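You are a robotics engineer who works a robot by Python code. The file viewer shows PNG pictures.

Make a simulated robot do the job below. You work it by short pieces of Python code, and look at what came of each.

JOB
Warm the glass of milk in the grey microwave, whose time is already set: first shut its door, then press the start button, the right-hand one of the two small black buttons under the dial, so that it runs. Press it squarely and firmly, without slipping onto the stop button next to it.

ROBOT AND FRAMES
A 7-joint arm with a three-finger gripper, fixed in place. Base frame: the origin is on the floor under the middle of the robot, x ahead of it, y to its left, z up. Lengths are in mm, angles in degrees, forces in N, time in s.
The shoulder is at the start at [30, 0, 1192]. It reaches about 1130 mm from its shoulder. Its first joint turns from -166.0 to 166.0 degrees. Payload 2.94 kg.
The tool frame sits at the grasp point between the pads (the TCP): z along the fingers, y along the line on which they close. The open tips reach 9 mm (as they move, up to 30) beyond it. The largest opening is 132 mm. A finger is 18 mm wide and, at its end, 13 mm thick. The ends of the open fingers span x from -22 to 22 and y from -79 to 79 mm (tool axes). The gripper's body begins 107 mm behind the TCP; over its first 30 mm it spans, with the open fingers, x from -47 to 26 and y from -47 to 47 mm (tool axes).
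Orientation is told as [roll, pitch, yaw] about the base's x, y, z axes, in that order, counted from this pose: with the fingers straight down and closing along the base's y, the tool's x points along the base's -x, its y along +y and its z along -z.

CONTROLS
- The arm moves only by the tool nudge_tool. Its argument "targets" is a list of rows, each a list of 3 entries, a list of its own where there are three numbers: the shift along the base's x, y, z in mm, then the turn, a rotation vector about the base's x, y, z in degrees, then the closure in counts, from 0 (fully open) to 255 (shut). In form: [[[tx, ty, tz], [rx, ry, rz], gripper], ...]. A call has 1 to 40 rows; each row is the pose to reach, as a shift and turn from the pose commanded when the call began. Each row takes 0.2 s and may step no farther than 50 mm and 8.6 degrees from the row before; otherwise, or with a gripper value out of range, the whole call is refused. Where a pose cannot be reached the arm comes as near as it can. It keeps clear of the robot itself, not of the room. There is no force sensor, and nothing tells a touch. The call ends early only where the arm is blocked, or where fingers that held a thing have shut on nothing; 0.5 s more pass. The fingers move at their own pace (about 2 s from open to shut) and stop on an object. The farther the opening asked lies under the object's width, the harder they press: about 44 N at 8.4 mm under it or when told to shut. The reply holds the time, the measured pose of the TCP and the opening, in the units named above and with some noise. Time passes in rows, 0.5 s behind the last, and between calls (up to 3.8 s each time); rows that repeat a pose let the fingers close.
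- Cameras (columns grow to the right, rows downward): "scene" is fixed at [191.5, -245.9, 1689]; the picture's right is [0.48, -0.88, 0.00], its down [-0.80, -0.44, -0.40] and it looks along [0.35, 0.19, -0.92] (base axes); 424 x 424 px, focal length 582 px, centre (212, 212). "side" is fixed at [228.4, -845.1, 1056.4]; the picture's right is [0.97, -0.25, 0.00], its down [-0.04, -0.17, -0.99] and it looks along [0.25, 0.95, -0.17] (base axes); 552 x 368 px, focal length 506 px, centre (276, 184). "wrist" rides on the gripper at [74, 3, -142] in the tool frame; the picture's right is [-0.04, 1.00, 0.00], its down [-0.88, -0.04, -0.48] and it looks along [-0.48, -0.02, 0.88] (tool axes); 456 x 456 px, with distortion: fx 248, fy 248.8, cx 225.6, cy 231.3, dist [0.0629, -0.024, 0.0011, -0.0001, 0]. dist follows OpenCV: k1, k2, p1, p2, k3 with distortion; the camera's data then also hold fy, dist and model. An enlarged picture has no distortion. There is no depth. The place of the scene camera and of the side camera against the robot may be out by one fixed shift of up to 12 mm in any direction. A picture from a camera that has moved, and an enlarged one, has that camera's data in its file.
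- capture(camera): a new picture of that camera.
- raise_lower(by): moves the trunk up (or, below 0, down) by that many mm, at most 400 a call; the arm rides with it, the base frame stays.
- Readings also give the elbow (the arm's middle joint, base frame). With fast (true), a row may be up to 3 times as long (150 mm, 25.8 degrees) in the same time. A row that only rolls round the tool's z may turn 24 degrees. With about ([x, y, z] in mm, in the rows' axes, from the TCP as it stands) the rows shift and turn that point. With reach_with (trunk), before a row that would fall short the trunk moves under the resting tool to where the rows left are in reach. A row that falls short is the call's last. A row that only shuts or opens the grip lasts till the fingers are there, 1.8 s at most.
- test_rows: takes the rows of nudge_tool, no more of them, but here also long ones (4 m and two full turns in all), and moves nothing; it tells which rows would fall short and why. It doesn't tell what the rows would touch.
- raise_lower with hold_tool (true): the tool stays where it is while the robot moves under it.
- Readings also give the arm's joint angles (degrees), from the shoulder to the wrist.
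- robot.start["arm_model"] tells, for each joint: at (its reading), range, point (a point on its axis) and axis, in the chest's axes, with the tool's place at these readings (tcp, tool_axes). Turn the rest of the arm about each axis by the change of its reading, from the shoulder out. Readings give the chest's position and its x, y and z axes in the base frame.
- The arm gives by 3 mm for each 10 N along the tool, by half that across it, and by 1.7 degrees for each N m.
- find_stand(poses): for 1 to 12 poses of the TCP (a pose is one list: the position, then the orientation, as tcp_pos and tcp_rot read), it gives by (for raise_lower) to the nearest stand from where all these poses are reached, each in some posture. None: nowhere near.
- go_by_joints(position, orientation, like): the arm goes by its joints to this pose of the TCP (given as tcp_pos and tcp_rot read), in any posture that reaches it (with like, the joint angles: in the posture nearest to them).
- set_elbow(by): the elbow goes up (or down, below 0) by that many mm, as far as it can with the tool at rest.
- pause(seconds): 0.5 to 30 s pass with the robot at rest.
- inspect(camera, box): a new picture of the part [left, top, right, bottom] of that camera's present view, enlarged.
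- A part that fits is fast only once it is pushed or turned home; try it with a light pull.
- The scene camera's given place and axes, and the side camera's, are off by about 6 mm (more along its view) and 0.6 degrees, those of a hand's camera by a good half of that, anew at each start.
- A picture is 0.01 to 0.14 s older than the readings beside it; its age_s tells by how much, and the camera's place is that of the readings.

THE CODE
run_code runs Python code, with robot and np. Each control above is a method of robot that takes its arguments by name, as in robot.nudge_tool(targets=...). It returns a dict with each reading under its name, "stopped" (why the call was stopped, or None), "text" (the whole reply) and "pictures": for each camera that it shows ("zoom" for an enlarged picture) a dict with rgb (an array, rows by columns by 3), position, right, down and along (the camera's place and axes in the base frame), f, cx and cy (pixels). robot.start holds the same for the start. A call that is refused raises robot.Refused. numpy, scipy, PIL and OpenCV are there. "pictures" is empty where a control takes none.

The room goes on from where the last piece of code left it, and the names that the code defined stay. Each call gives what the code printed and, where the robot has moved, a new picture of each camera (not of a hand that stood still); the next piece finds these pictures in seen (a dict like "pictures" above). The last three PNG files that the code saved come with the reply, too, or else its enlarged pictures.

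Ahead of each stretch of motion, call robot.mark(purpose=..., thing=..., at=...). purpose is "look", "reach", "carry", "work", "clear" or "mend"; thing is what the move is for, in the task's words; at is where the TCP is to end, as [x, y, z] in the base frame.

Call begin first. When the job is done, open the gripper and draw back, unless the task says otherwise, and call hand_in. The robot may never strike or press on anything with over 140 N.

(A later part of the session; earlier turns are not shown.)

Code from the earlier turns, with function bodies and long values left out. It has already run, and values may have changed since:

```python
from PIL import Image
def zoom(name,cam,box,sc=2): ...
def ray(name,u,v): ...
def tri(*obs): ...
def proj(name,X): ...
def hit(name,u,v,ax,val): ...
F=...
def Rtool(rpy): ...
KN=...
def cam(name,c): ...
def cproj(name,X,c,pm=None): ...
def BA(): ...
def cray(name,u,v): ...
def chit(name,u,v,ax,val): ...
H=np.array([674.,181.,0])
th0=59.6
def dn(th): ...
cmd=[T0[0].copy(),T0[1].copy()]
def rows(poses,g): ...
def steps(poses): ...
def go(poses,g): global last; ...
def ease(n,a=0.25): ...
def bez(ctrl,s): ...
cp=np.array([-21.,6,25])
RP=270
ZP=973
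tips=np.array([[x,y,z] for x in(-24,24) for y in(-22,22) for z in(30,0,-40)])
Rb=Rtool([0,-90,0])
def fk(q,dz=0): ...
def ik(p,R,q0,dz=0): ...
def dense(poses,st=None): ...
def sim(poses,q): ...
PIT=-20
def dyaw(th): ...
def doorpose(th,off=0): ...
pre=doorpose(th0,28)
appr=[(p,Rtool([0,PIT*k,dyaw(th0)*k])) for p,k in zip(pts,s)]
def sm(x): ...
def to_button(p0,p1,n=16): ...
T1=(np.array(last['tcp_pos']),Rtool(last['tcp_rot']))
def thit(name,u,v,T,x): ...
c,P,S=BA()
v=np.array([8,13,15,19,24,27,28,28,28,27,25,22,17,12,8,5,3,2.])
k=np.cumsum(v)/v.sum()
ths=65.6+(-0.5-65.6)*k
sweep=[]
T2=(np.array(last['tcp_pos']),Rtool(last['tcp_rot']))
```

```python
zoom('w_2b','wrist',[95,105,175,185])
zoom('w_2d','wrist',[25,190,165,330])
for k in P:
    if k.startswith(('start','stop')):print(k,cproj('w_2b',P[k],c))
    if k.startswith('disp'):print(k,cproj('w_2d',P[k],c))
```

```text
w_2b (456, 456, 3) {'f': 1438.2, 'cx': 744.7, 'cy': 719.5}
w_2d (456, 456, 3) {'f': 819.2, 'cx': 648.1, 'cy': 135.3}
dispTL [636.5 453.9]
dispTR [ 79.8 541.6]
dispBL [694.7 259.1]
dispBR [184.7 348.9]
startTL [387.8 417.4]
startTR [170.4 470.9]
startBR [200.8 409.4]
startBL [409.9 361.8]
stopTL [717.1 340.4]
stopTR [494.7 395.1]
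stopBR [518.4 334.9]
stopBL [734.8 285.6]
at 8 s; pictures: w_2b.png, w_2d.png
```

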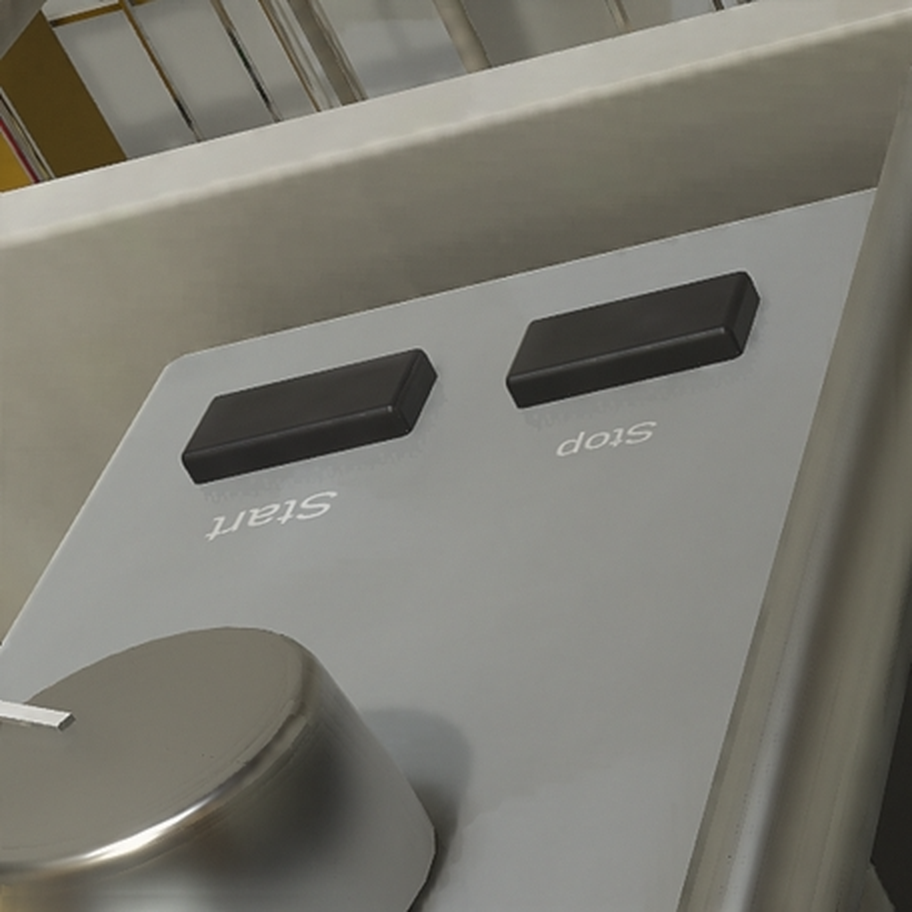

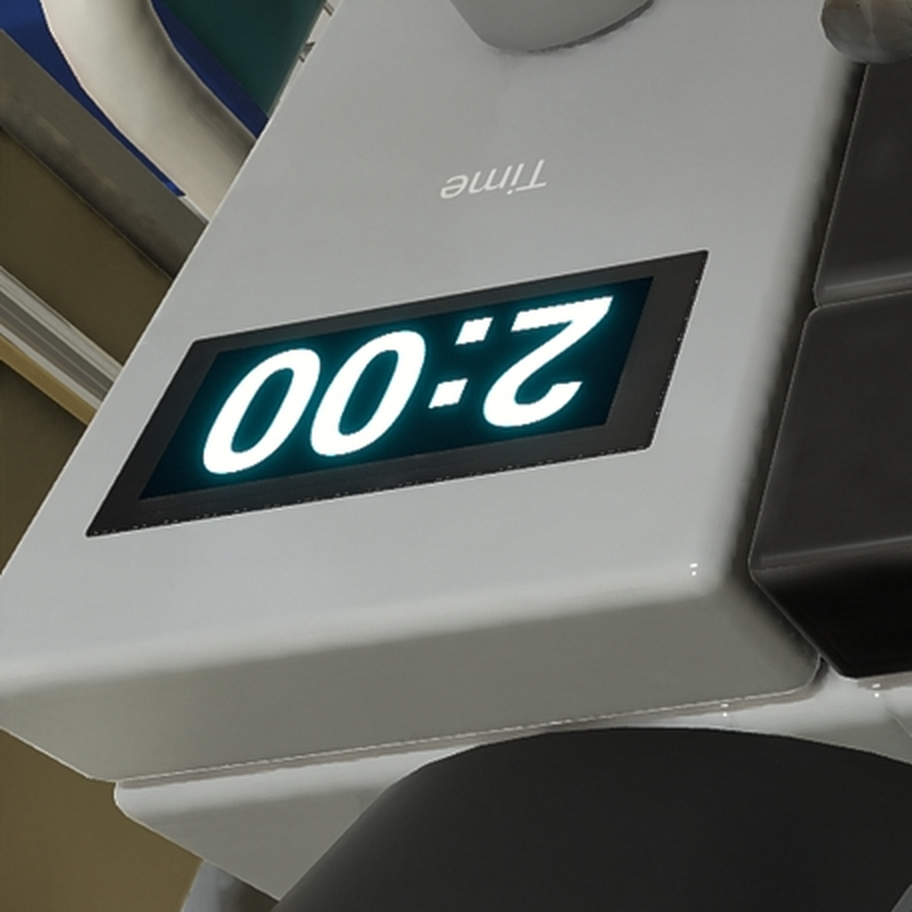

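```python
for k,uv in {'startTL':(394,406),'startTR':(181,456),'startBR':(214,396),'startBL':(420,348),'stopTL':(726,328),'stopTR':(505,380),'stopBR':(530,321),'stopBL':(744,270)}.items():F[k].append(('w_2b',*uv))
for k,uv in {'dispTL':(649,447),'dispTR':(85,535),'dispBL':(707,250),'dispBR':(194,340)}.items():F[k].append(('w_2d',*uv))
c,P,S=BA();print(np.round(c,2).tolist())
BTN=np.mean([P['start'+k] for k in('TL','TR','BL','BR')],0);print(BTN,P['panTL'])
p0=cmd[0].copy();p1=BTN+[-26.5-28,4,0]
s=ease(17);pts=bez([p0,p0+[-115,-15,0],p1+[-70,0,45],p1],s);tb=[]
for p,k in zip(pts,s):
    az=np.degrees(np.arctan2(p[1],p[0]-31))
    tb.append((p,Rtool([0,PIT+(-90-PIT)*k,az*(1-sm((k-.35)/.65))])))
clear=[]
for p,R in tb:
    W=p+tips@R.T
    dh=np.linalg.norm(W-np.c_[np.full(len(W),636),np.full(len(W),-146),np.clip(W[:,2],771,948)],axis=1).min()-6;clear.append(dh)
    print(p,'xmax',W[:,0].max().round(),'handle',dh.round())
tt=robot.test_rows(targets=rows(tb+[(p1+[40,0,0],Rb)],255))['text'];print(steps(tb),tt)
if tt.startswith('every') and min(clear)>15:
    robot.mark(purpose="reach",thing="start button",at=p1.round(1).tolist())
    go(tb,255)
    T3=(np.array(last['tcp_pos']),Rtool(last['tcp_rot']))
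    zoom('s_3','scene',[290,160,390,260])
    zoom('d_3','side',[380,260,500,340])
    zoom('w_3','wrist',[190,130,320,260])
```

```text
cost 38.21364350917018 255
[-0.55, -2.65, 2.9, 2.18, -3.4, -0.68, 0.43, 0.01, -0.65, -4.68, 0.46, -2.99, 0.09, 0.64, -0.18, -5.89, -3.06, -1.34, 0.29, -0.09, 0.06]
[ 672.  -250.9  753.8] [ 676.  -174.7  993.4]
[643.  -90.6 989.2] xmax 679.0 handle 30.0
[630.5 -93.3 987.8] xmax 667.0 handle 32.0
[613.  -99.7 982.3] xmax 651.0 handle 22.0
[ 595.5 -110.5  971. ] xmax 635.0 handle 10.0
[ 582.  -123.7  955.4] xmax 623.0 handle 18.0
[ 572.8 -137.8  937.7] xmax 615.0 handle 23.0
[ 566.9 -152.1  918.8] xmax 610.0 handle 21.0
[ 563.8 -166.4  899.2] xmax 607.0 handle 25.0
[ 563.  -180.5  879.2] xmax 606.0 handle 32.0
[ 564.3 -194.1  859. ] xmax 606.0 handle 40.0
[ 567.7 -207.3  838.6] xmax 608.0 handle 48.0
[ 573.3 -219.6  818.2] xmax 612.0 handle 55.0
[ 581.5 -230.8  798. ] xmax 617.0 handle 62.0
[ 592.3 -239.8  779.2] xmax 626.0 handle 68.0
[ 604.2 -245.1  764.7] xmax 636.0 handle 71.0
[ 613.8 -246.8  756.3] xmax 644.0 handle 73.0
[ 617.5 -246.9  753.8] xmax 647.0 handle 74.0
(np.float64(24.465148619389232), np.float64(5.913059020533131)) every row is in reach
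at 8 s; pictures: scene, wrist, side
```

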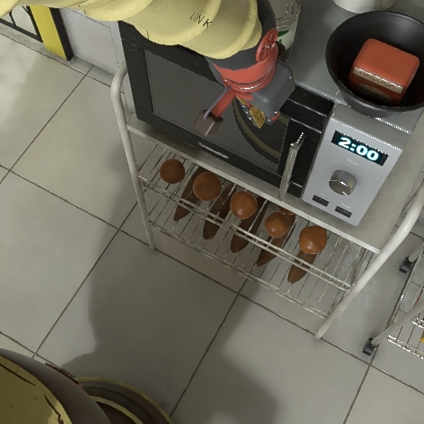

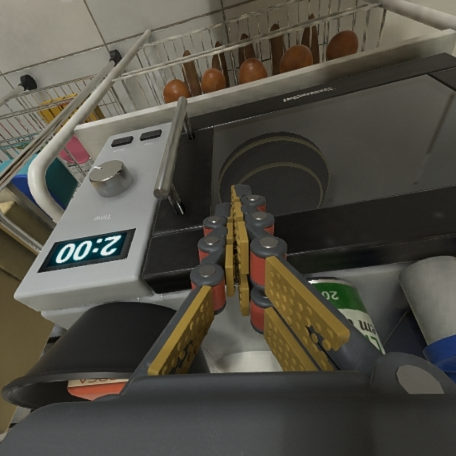

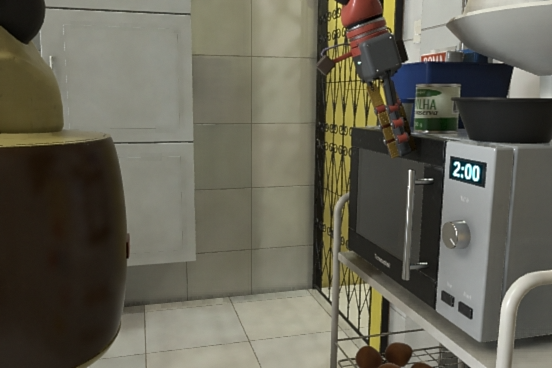

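```python
p1=np.array([617.,-247,755])
s=ease(17);pts=bez([p0,p0+[-135,-8,12],p1+[-70,0,45],p1],s);tb=[]
for p,k in zip(pts,s):
    az=np.degrees(np.arctan2(p[1],p[0]-31))
    tb.append((p,Rtool([0,PIT+(-90-PIT)*k,az*(1-sm((k-.35)/.65))])))
clear=[]
for p,R in tb:
    W=p+tips@R.T
    clear.append(np.linalg.norm(W-np.c_[np.full(len(W),636),np.full(len(W),-146),np.clip(W[:,2],771,948)],axis=1).min()-6)
print(np.array(clear),'wrist radius',min(np.linalg.norm((p-268*R[:,2])[:2]) for p,R in tb))
tt=robot.test_rows(targets=rows(tb+[(p1+[40,0,0],Rb)],255))['text'];print(steps(tb),tt)
if tt.startswith('every') and min(clear)>15:
    robot.mark(purpose="reach",thing="start button",at=p1.round(1).tolist())
    go(tb,255)
    T3=(np.array(last['tcp_pos']),Rtool(last['tcp_rot']))
    zoom('s_3','scene',[290,160,390,260])
    zoom('d_3','side',[380,260,500,340])
    zoom('w_3','wrist',[190,130,320,260])
```

```text
[30.8 33.3 26.  18.6 24.5 32.2 29.9 32.1 37.2 43.3 49.7 56.  62.  67.4
 71.2 73.2 73.8] wrist radius 354.7878303289925
(np.float64(25.33370526423198), np.float64(5.919752166920546)) every row is in reach
time_s: 12.3
tcp_pos: [616.1, -246.5, 754.4]
tcp_rot: [-134.8, -89.9, 134.9]
finger_gap: 0.0
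joint angles: [38.0, 59.8, 53.8, 69.7, -38.2, -93.0, -2.2]
elbow: [328.5, -233.6, 1172.6]
joints allow a turn about the tool's z of: [170.0, -170.0]
trunk travel left (down, up): [-255.0, 285.0]
chest position: [5.5, -2.3, 1187.2]
chest axes: [[1.0, 0.0, -0.0044], [0.0, 1.0, 0.0017], [0.0044, -0.0017, 1.0]]
s_3 (424, 424, 3) {'f': 2469.7, 'cx': -330.7, 'cy': 220.5}
d_3 (368, 552, 3) {'f': 2325.5, 'cx': -478.4, 'cy': -349.6}
w_3 (456, 456, 3) {'f': 876.2, 'cx': 125.5, 'cy': 354.3}
at 12 s; pictures: scene, wrist, side, s_3.png, d_3.png, w_3.png
```

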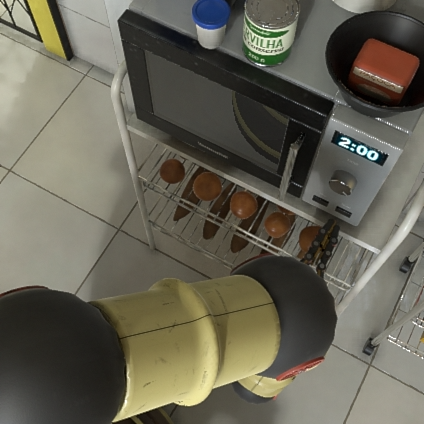

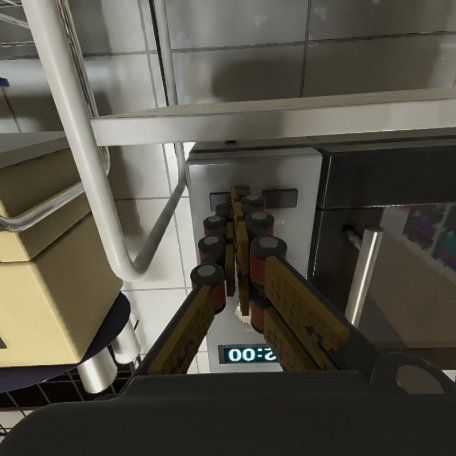

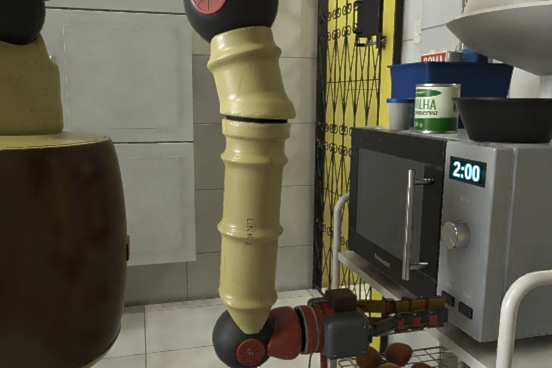

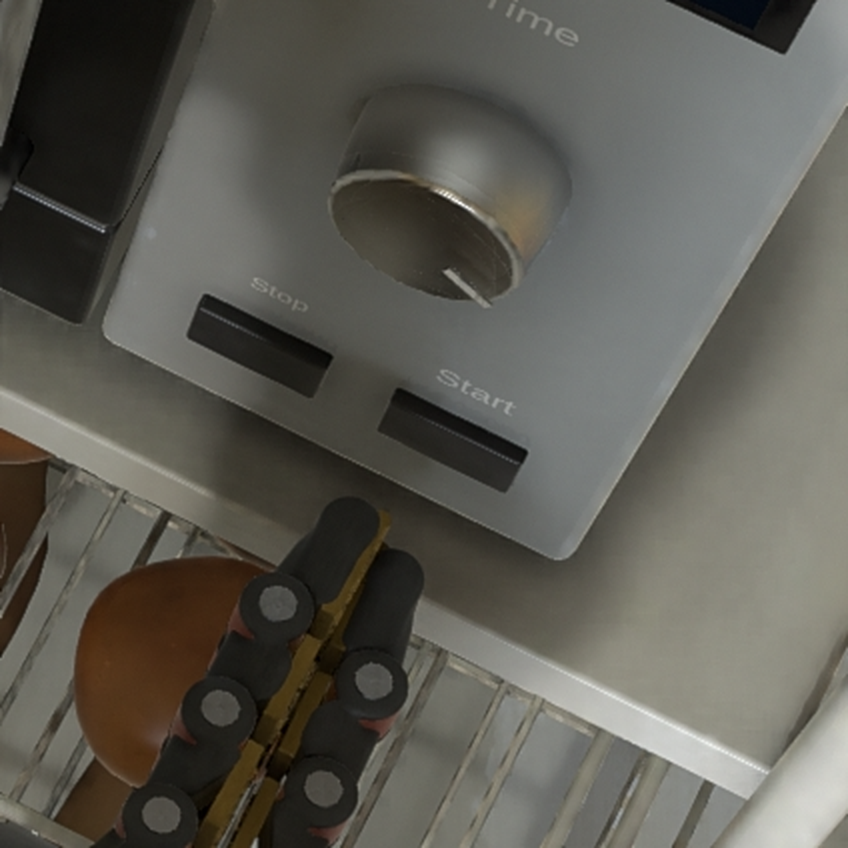

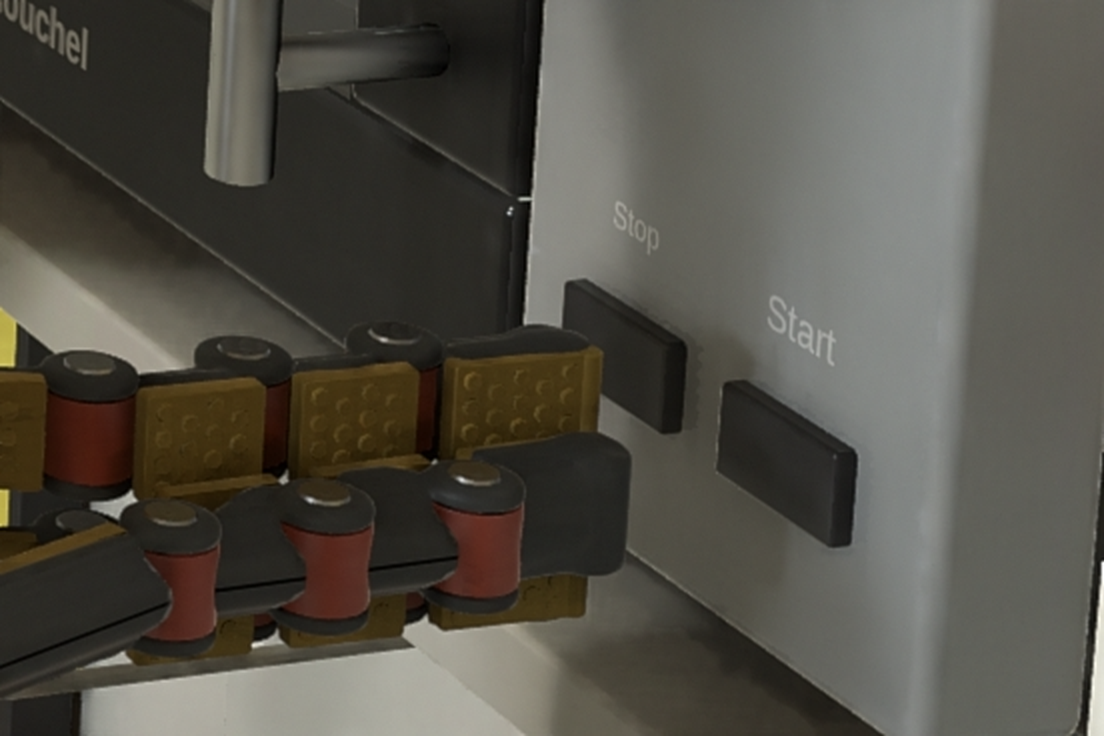

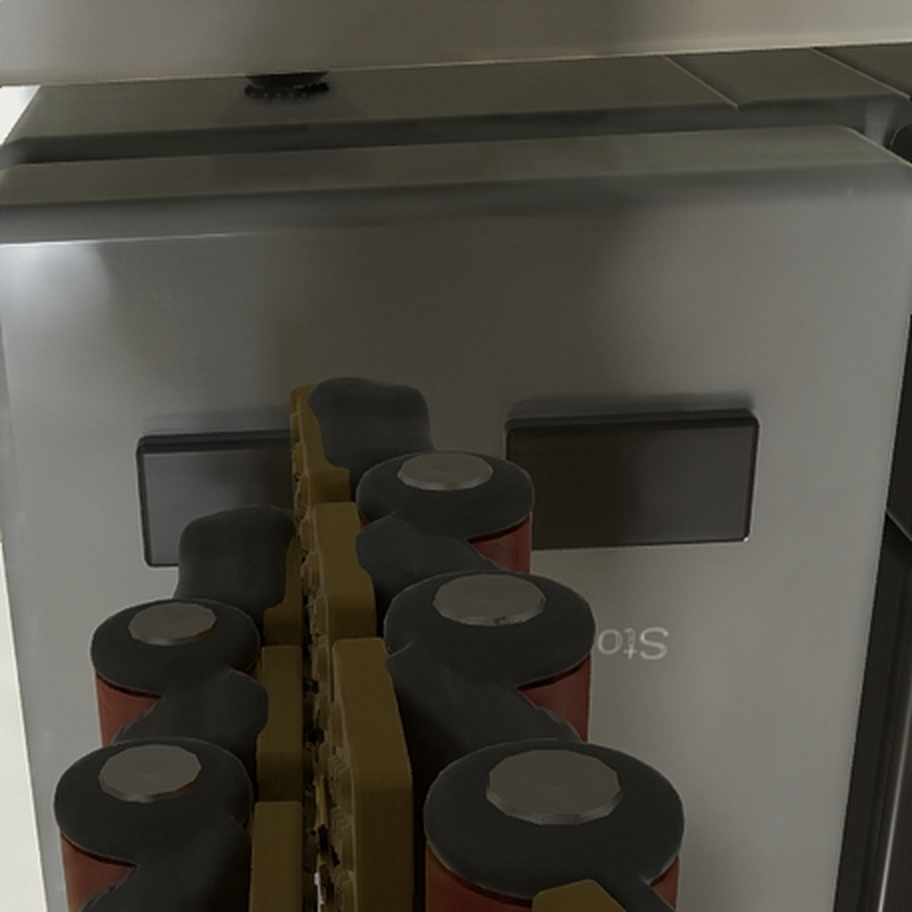

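```python
for k,uv in {'startBR':(137,448),'startTR':(146,567),'stopBL':(759,419),'stopTL':(750,541),'stopBR':(506,430)}.items():
    print(k,cproj('w_3',P[k],c),uv);F[k].append(('w_3',*uv))
F['qA']=[('w_3',292,390),('d_3',585,617)]
F['qB']=[('s_3',391,516),('d_3',603,352)]
F['qpB']=[('s_3',279,603),('d_3',396,333)]
F['qpB2']=[('s_3',220,707),('d_3',243,348)]
F['qpC']=[('s_3',373,680),('d_3',475,470)]
F['qpC2']=[('s_3',322,788),('d_3',324,490)]
KN['qA']=(T3[0]+T3[1]@[22,1.3,26.5],1.0);KN['qB']=(T3[0]+T3[1]@[-22,1.3,26.5],1.0)
c,P,S=BA();print(np.round(c,2).tolist())
BTN=np.mean([P['start'+k] for k in('TL','TR','BL','BR')],0);print('BTN',BTN,'in tool',T3[1].T@(BTN-T3[0]))
for k in P:
    if k.startswith(('q','start','stop','panB')):print(k,P[k],S[k],T3[1].T@(P[k]-T3[0]))
```

```text
startBR [137.4 423.7] (137, 448)
startTR [149.9 546.6] (146, 567)
stopBL [766.3 403.1] (759, 419)
stopTL [754.2 516.2] (750, 541)
stopBR [514.4 407.8] (506, 430)
cost 51.798199835326486 295
[1.22, -1.83, 3.86, 1.01, -1.39, -0.16, 0.43, 0.09, -0.75, -1.01, -0.44, -2.02, 0.01, 0.3, -0.26, -5.24, -3.33, -2.31, 0.21, -0.16, -0.21]
BTN [ 671.5 -251.   756.1] in tool [-1.6 -4.6 55.4]
startTL [ 671.5 -236.3  763.1] [0.6 0.7 0.7] [-8.6 10.1 55.4]
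startTR [ 671.5 -265.5  764.1] [0.6 0.6 0.6] [ -9.6 -19.1  55.3]
startBR [ 671.5 -265.7  748.7] [0.6 0.6 0.5] [  5.8 -19.2  55.4]
startBL [ 671.4 -236.5  748.6] [0.6 0.7 0.8] [ 5.8  9.9 55.3]
stopTL [ 671.  -192.1  763.4] [0.5 0.6 0.5] [-9.  54.3 55. ]
stopTR [ 671.3 -221.3  763.6] [0.6 0.7 0.8] [-9.1 25.1 55.3]
stopBR [ 671.4 -221.7  748.3] [0.6 0.6 0.5] [ 6.2 24.7 55.3]
stopBL [ 671.2 -192.3  748.1] [0.5 0.6 0.5] [ 6.3 54.1 55.2]
panBR [ 676.7 -283.9  722. ] [0.8 0.8 1.3] [ 32.5 -37.4  60.5]
panBL [ 675.5 -174.7  722.2] [0.8 0.8 1.2] [32.2 71.8 59.5]
qA [ 641.4 -247.3  732.6] [0.7 0.6 0.5] [21.9 -0.9 25.2]
qB [ 641.9 -246.8  776. ] [0.7 0.8 0.6] [-21.6  -0.3  25.8]
qpB [ 612.5 -235.3  777.5] [0.7 0.8 0.7] [-23.1  11.2  -3.6]
qpB2 [ 586.4 -234.5  777.4] [0.7 0.8 0.7] [-23.   12.1 -29.7]
qpC [ 612.6 -258.8  764.8] [0.7 0.8 0.7] [-10.4 -12.3  -3.5]
qpC2 [ 586.5 -259.5  764.7] [0.7 0.8 0.7] [-10.4 -13.  -29.6]
at 12 s; pictures: none, as the robot has not moved
```

```python
b=cmd[0].copy()
press=[(b+[dx,0,1.3*min(1,dx/15)],Rb) for dx in(6,15,23,28,32,35,37)]
robot.mark(purpose="work",thing="start button",at=press[-1][0].round(1).tolist())
go(press,255)
zoom('s_4','scene',[280,120,410,250])
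zoom('d_4','side',[380,260,500,340])
```

```text
time_s: 13.9
tcp_pos: [646.4, -244.9, 759.0]
tcp_rot: [161.2, -89.7, -160.9]
finger_gap: 0.0
joint angles: [35.2, 61.0, 51.9, 67.6, -35.3, -90.7, -0.2]
elbow: [346.9, -223.8, 1170.1]
joints allow a turn about the tool's z of: [170.0, -180.0]
trunk travel left (down, up): [-255.0, 285.0]
chest position: [2.0, -1.0, 1188.7]
chest axes: [[1.0, -0.0002, -0.0022], [0.0002, 1.0, 0.0014], [0.0022, -0.0014, 1.0]]
s_4 (424, 424, 3) {'f': 1899.7, 'cx': -221.8, 'cy': 300.1}
d_4 (368, 552, 3) {'f': 2325.5, 'cx': -478.4, 'cy': -349.6}
at 14 s; pictures: scene, wrist, side, s_4.png, d_4.png
```

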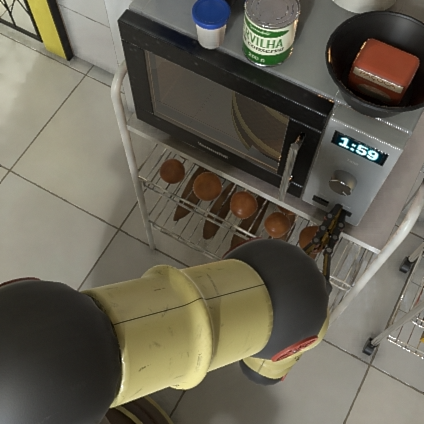

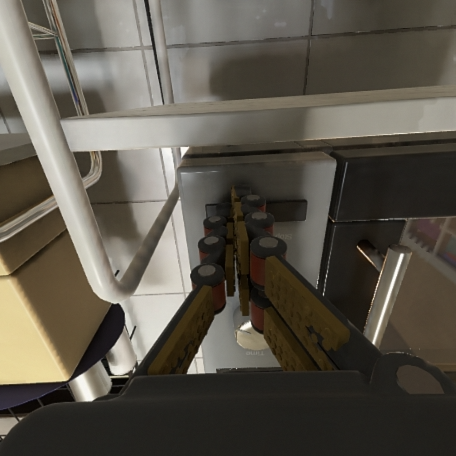

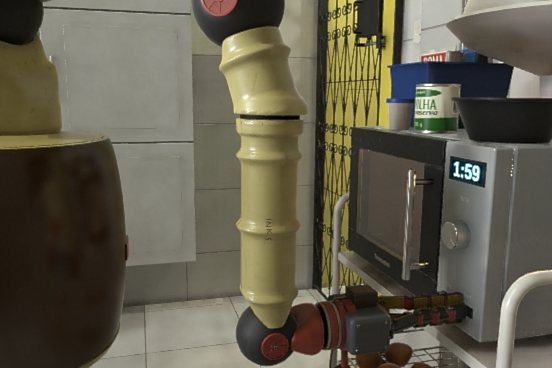

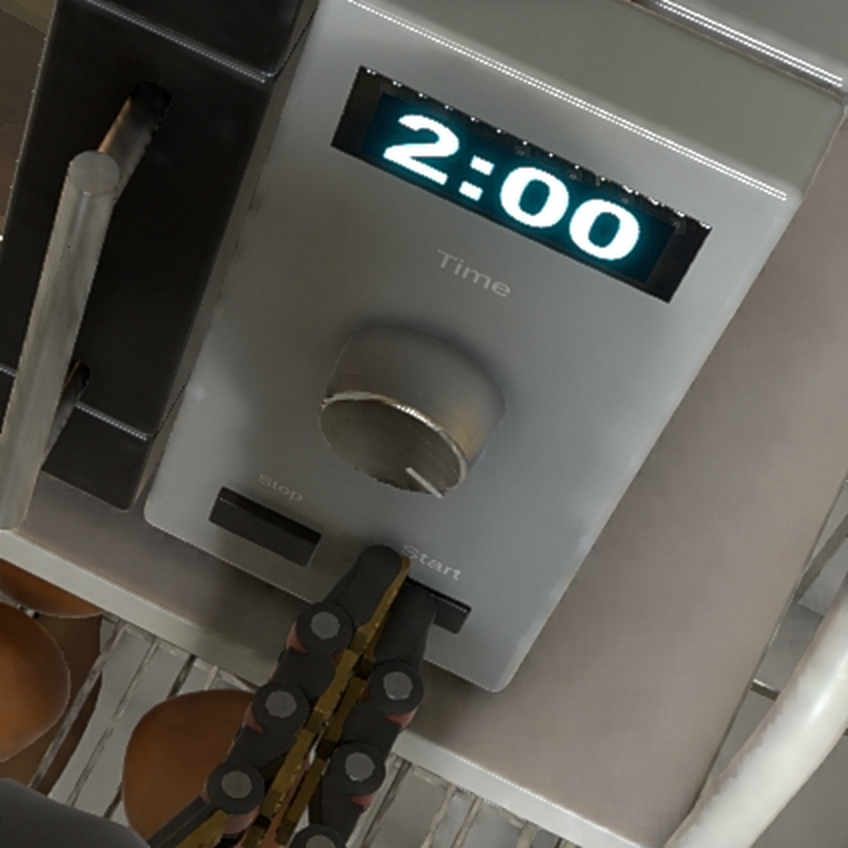

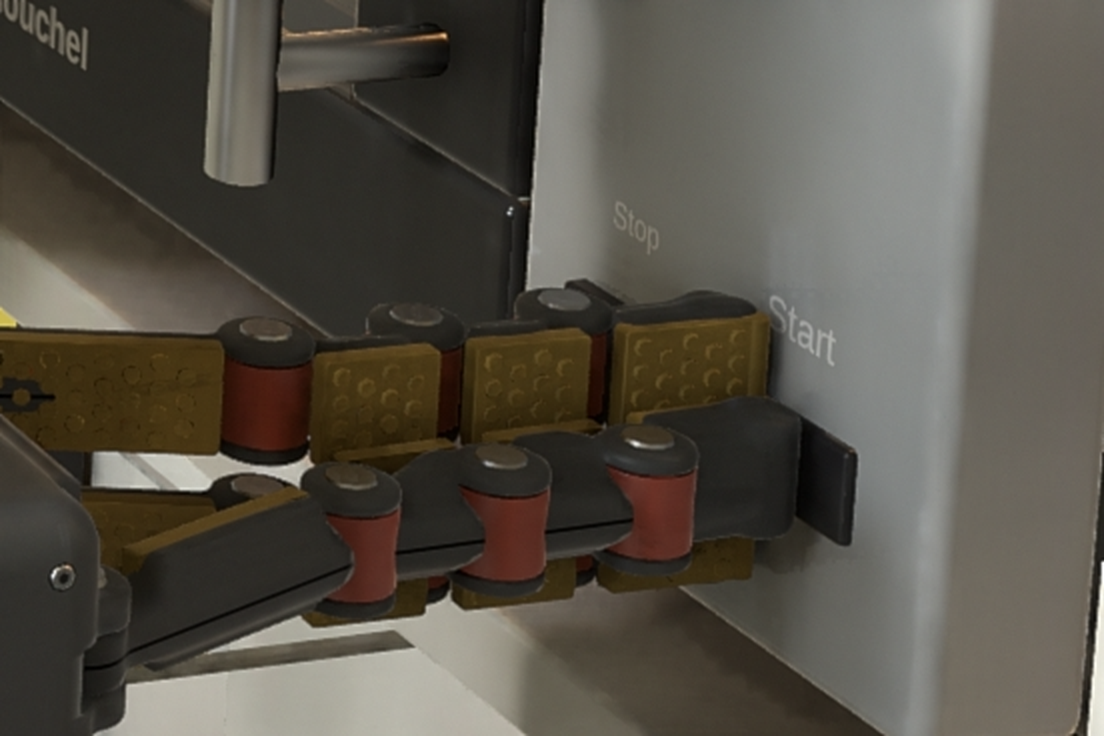

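```python
b=cmd[0].copy()
back=[(b+[-dx,0,dz],Rb) for dx,dz in((10,0),(28,0),(50,2),(70,8),(86,16),(97,24),(103,29),(105,31))]
g=[255,255,255,0,0,0,0,0]
tt=robot.test_rows(targets=rows(back,g))['text'];print(tt)
if tt.startswith('every'):
    robot.mark(purpose="clear",thing="start button",at=back[-1][0].round(1).tolist())
    go(back,g)
    zoom('s_5','scene',[260,70,424,234])
```

```text
every row is in reach
time_s: 20.4
tcp_pos: [547.4, -244.7, 789.8]
tcp_rot: [132.3, -90.0, -132.4]
finger_gap: 56.6
joint angles: [44.7, 52.3, 58.9, 77.8, -45.1, -96.6, -6.4]
elbow: [290.7, -261.1, 1204.9]
joints allow a turn about the tool's z of: [180.0, -170.0]
trunk travel left (down, up): [-255.0, 285.0]
chest position: [4.4, -3.9, 1188.8]
chest axes: [[1.0, 0.0, -0.0038], [0.0, 1.0, 0.0019], [0.0038, -0.0019, 1.0]]
s_5 (424, 424, 3) {'f': 1505.9, 'cx': -124.1, 'cy': 367.1}
at 21 s; pictures: scene, wrist, side, s_5.png
```

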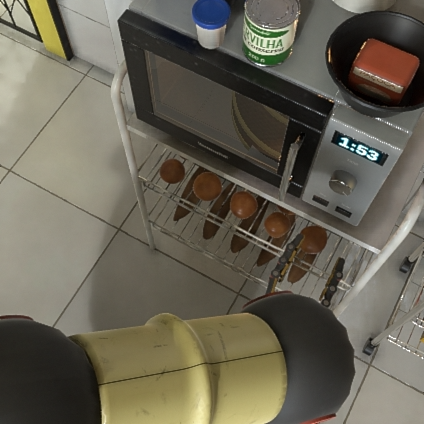

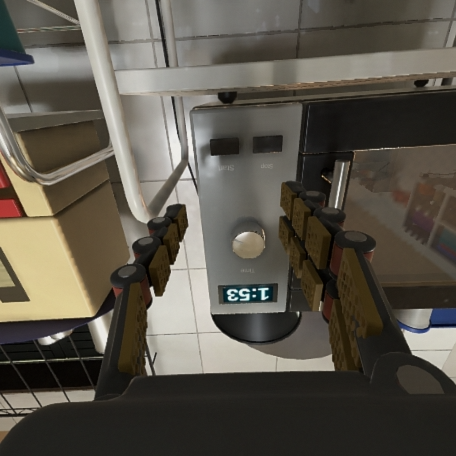

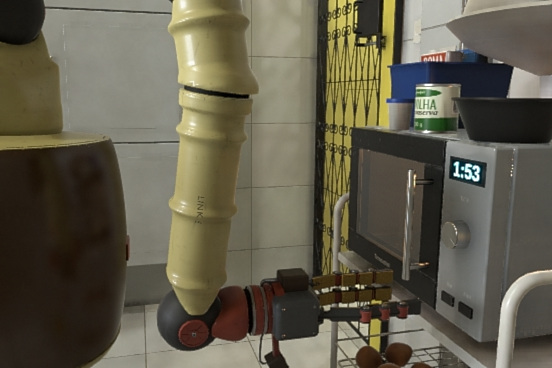

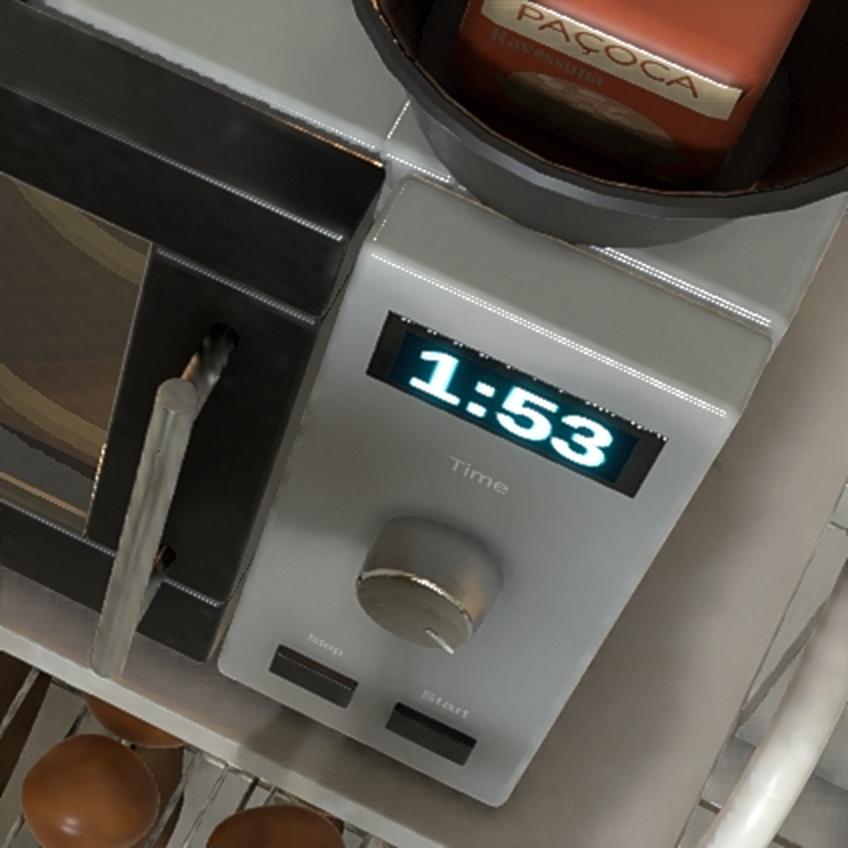

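```python
r=robot.capture(camera='side');print(r['text'])
Image.fromarray(r['pictures']['side']['rgb']).save('final.png')
```

```text
taken
at 24 s; pictures: final.png
```

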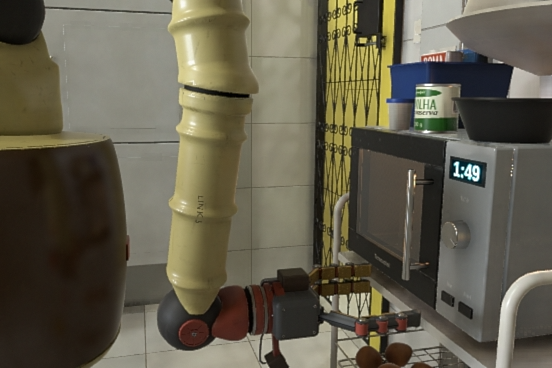

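Request:
hand_in()

```text
Handed in.
```

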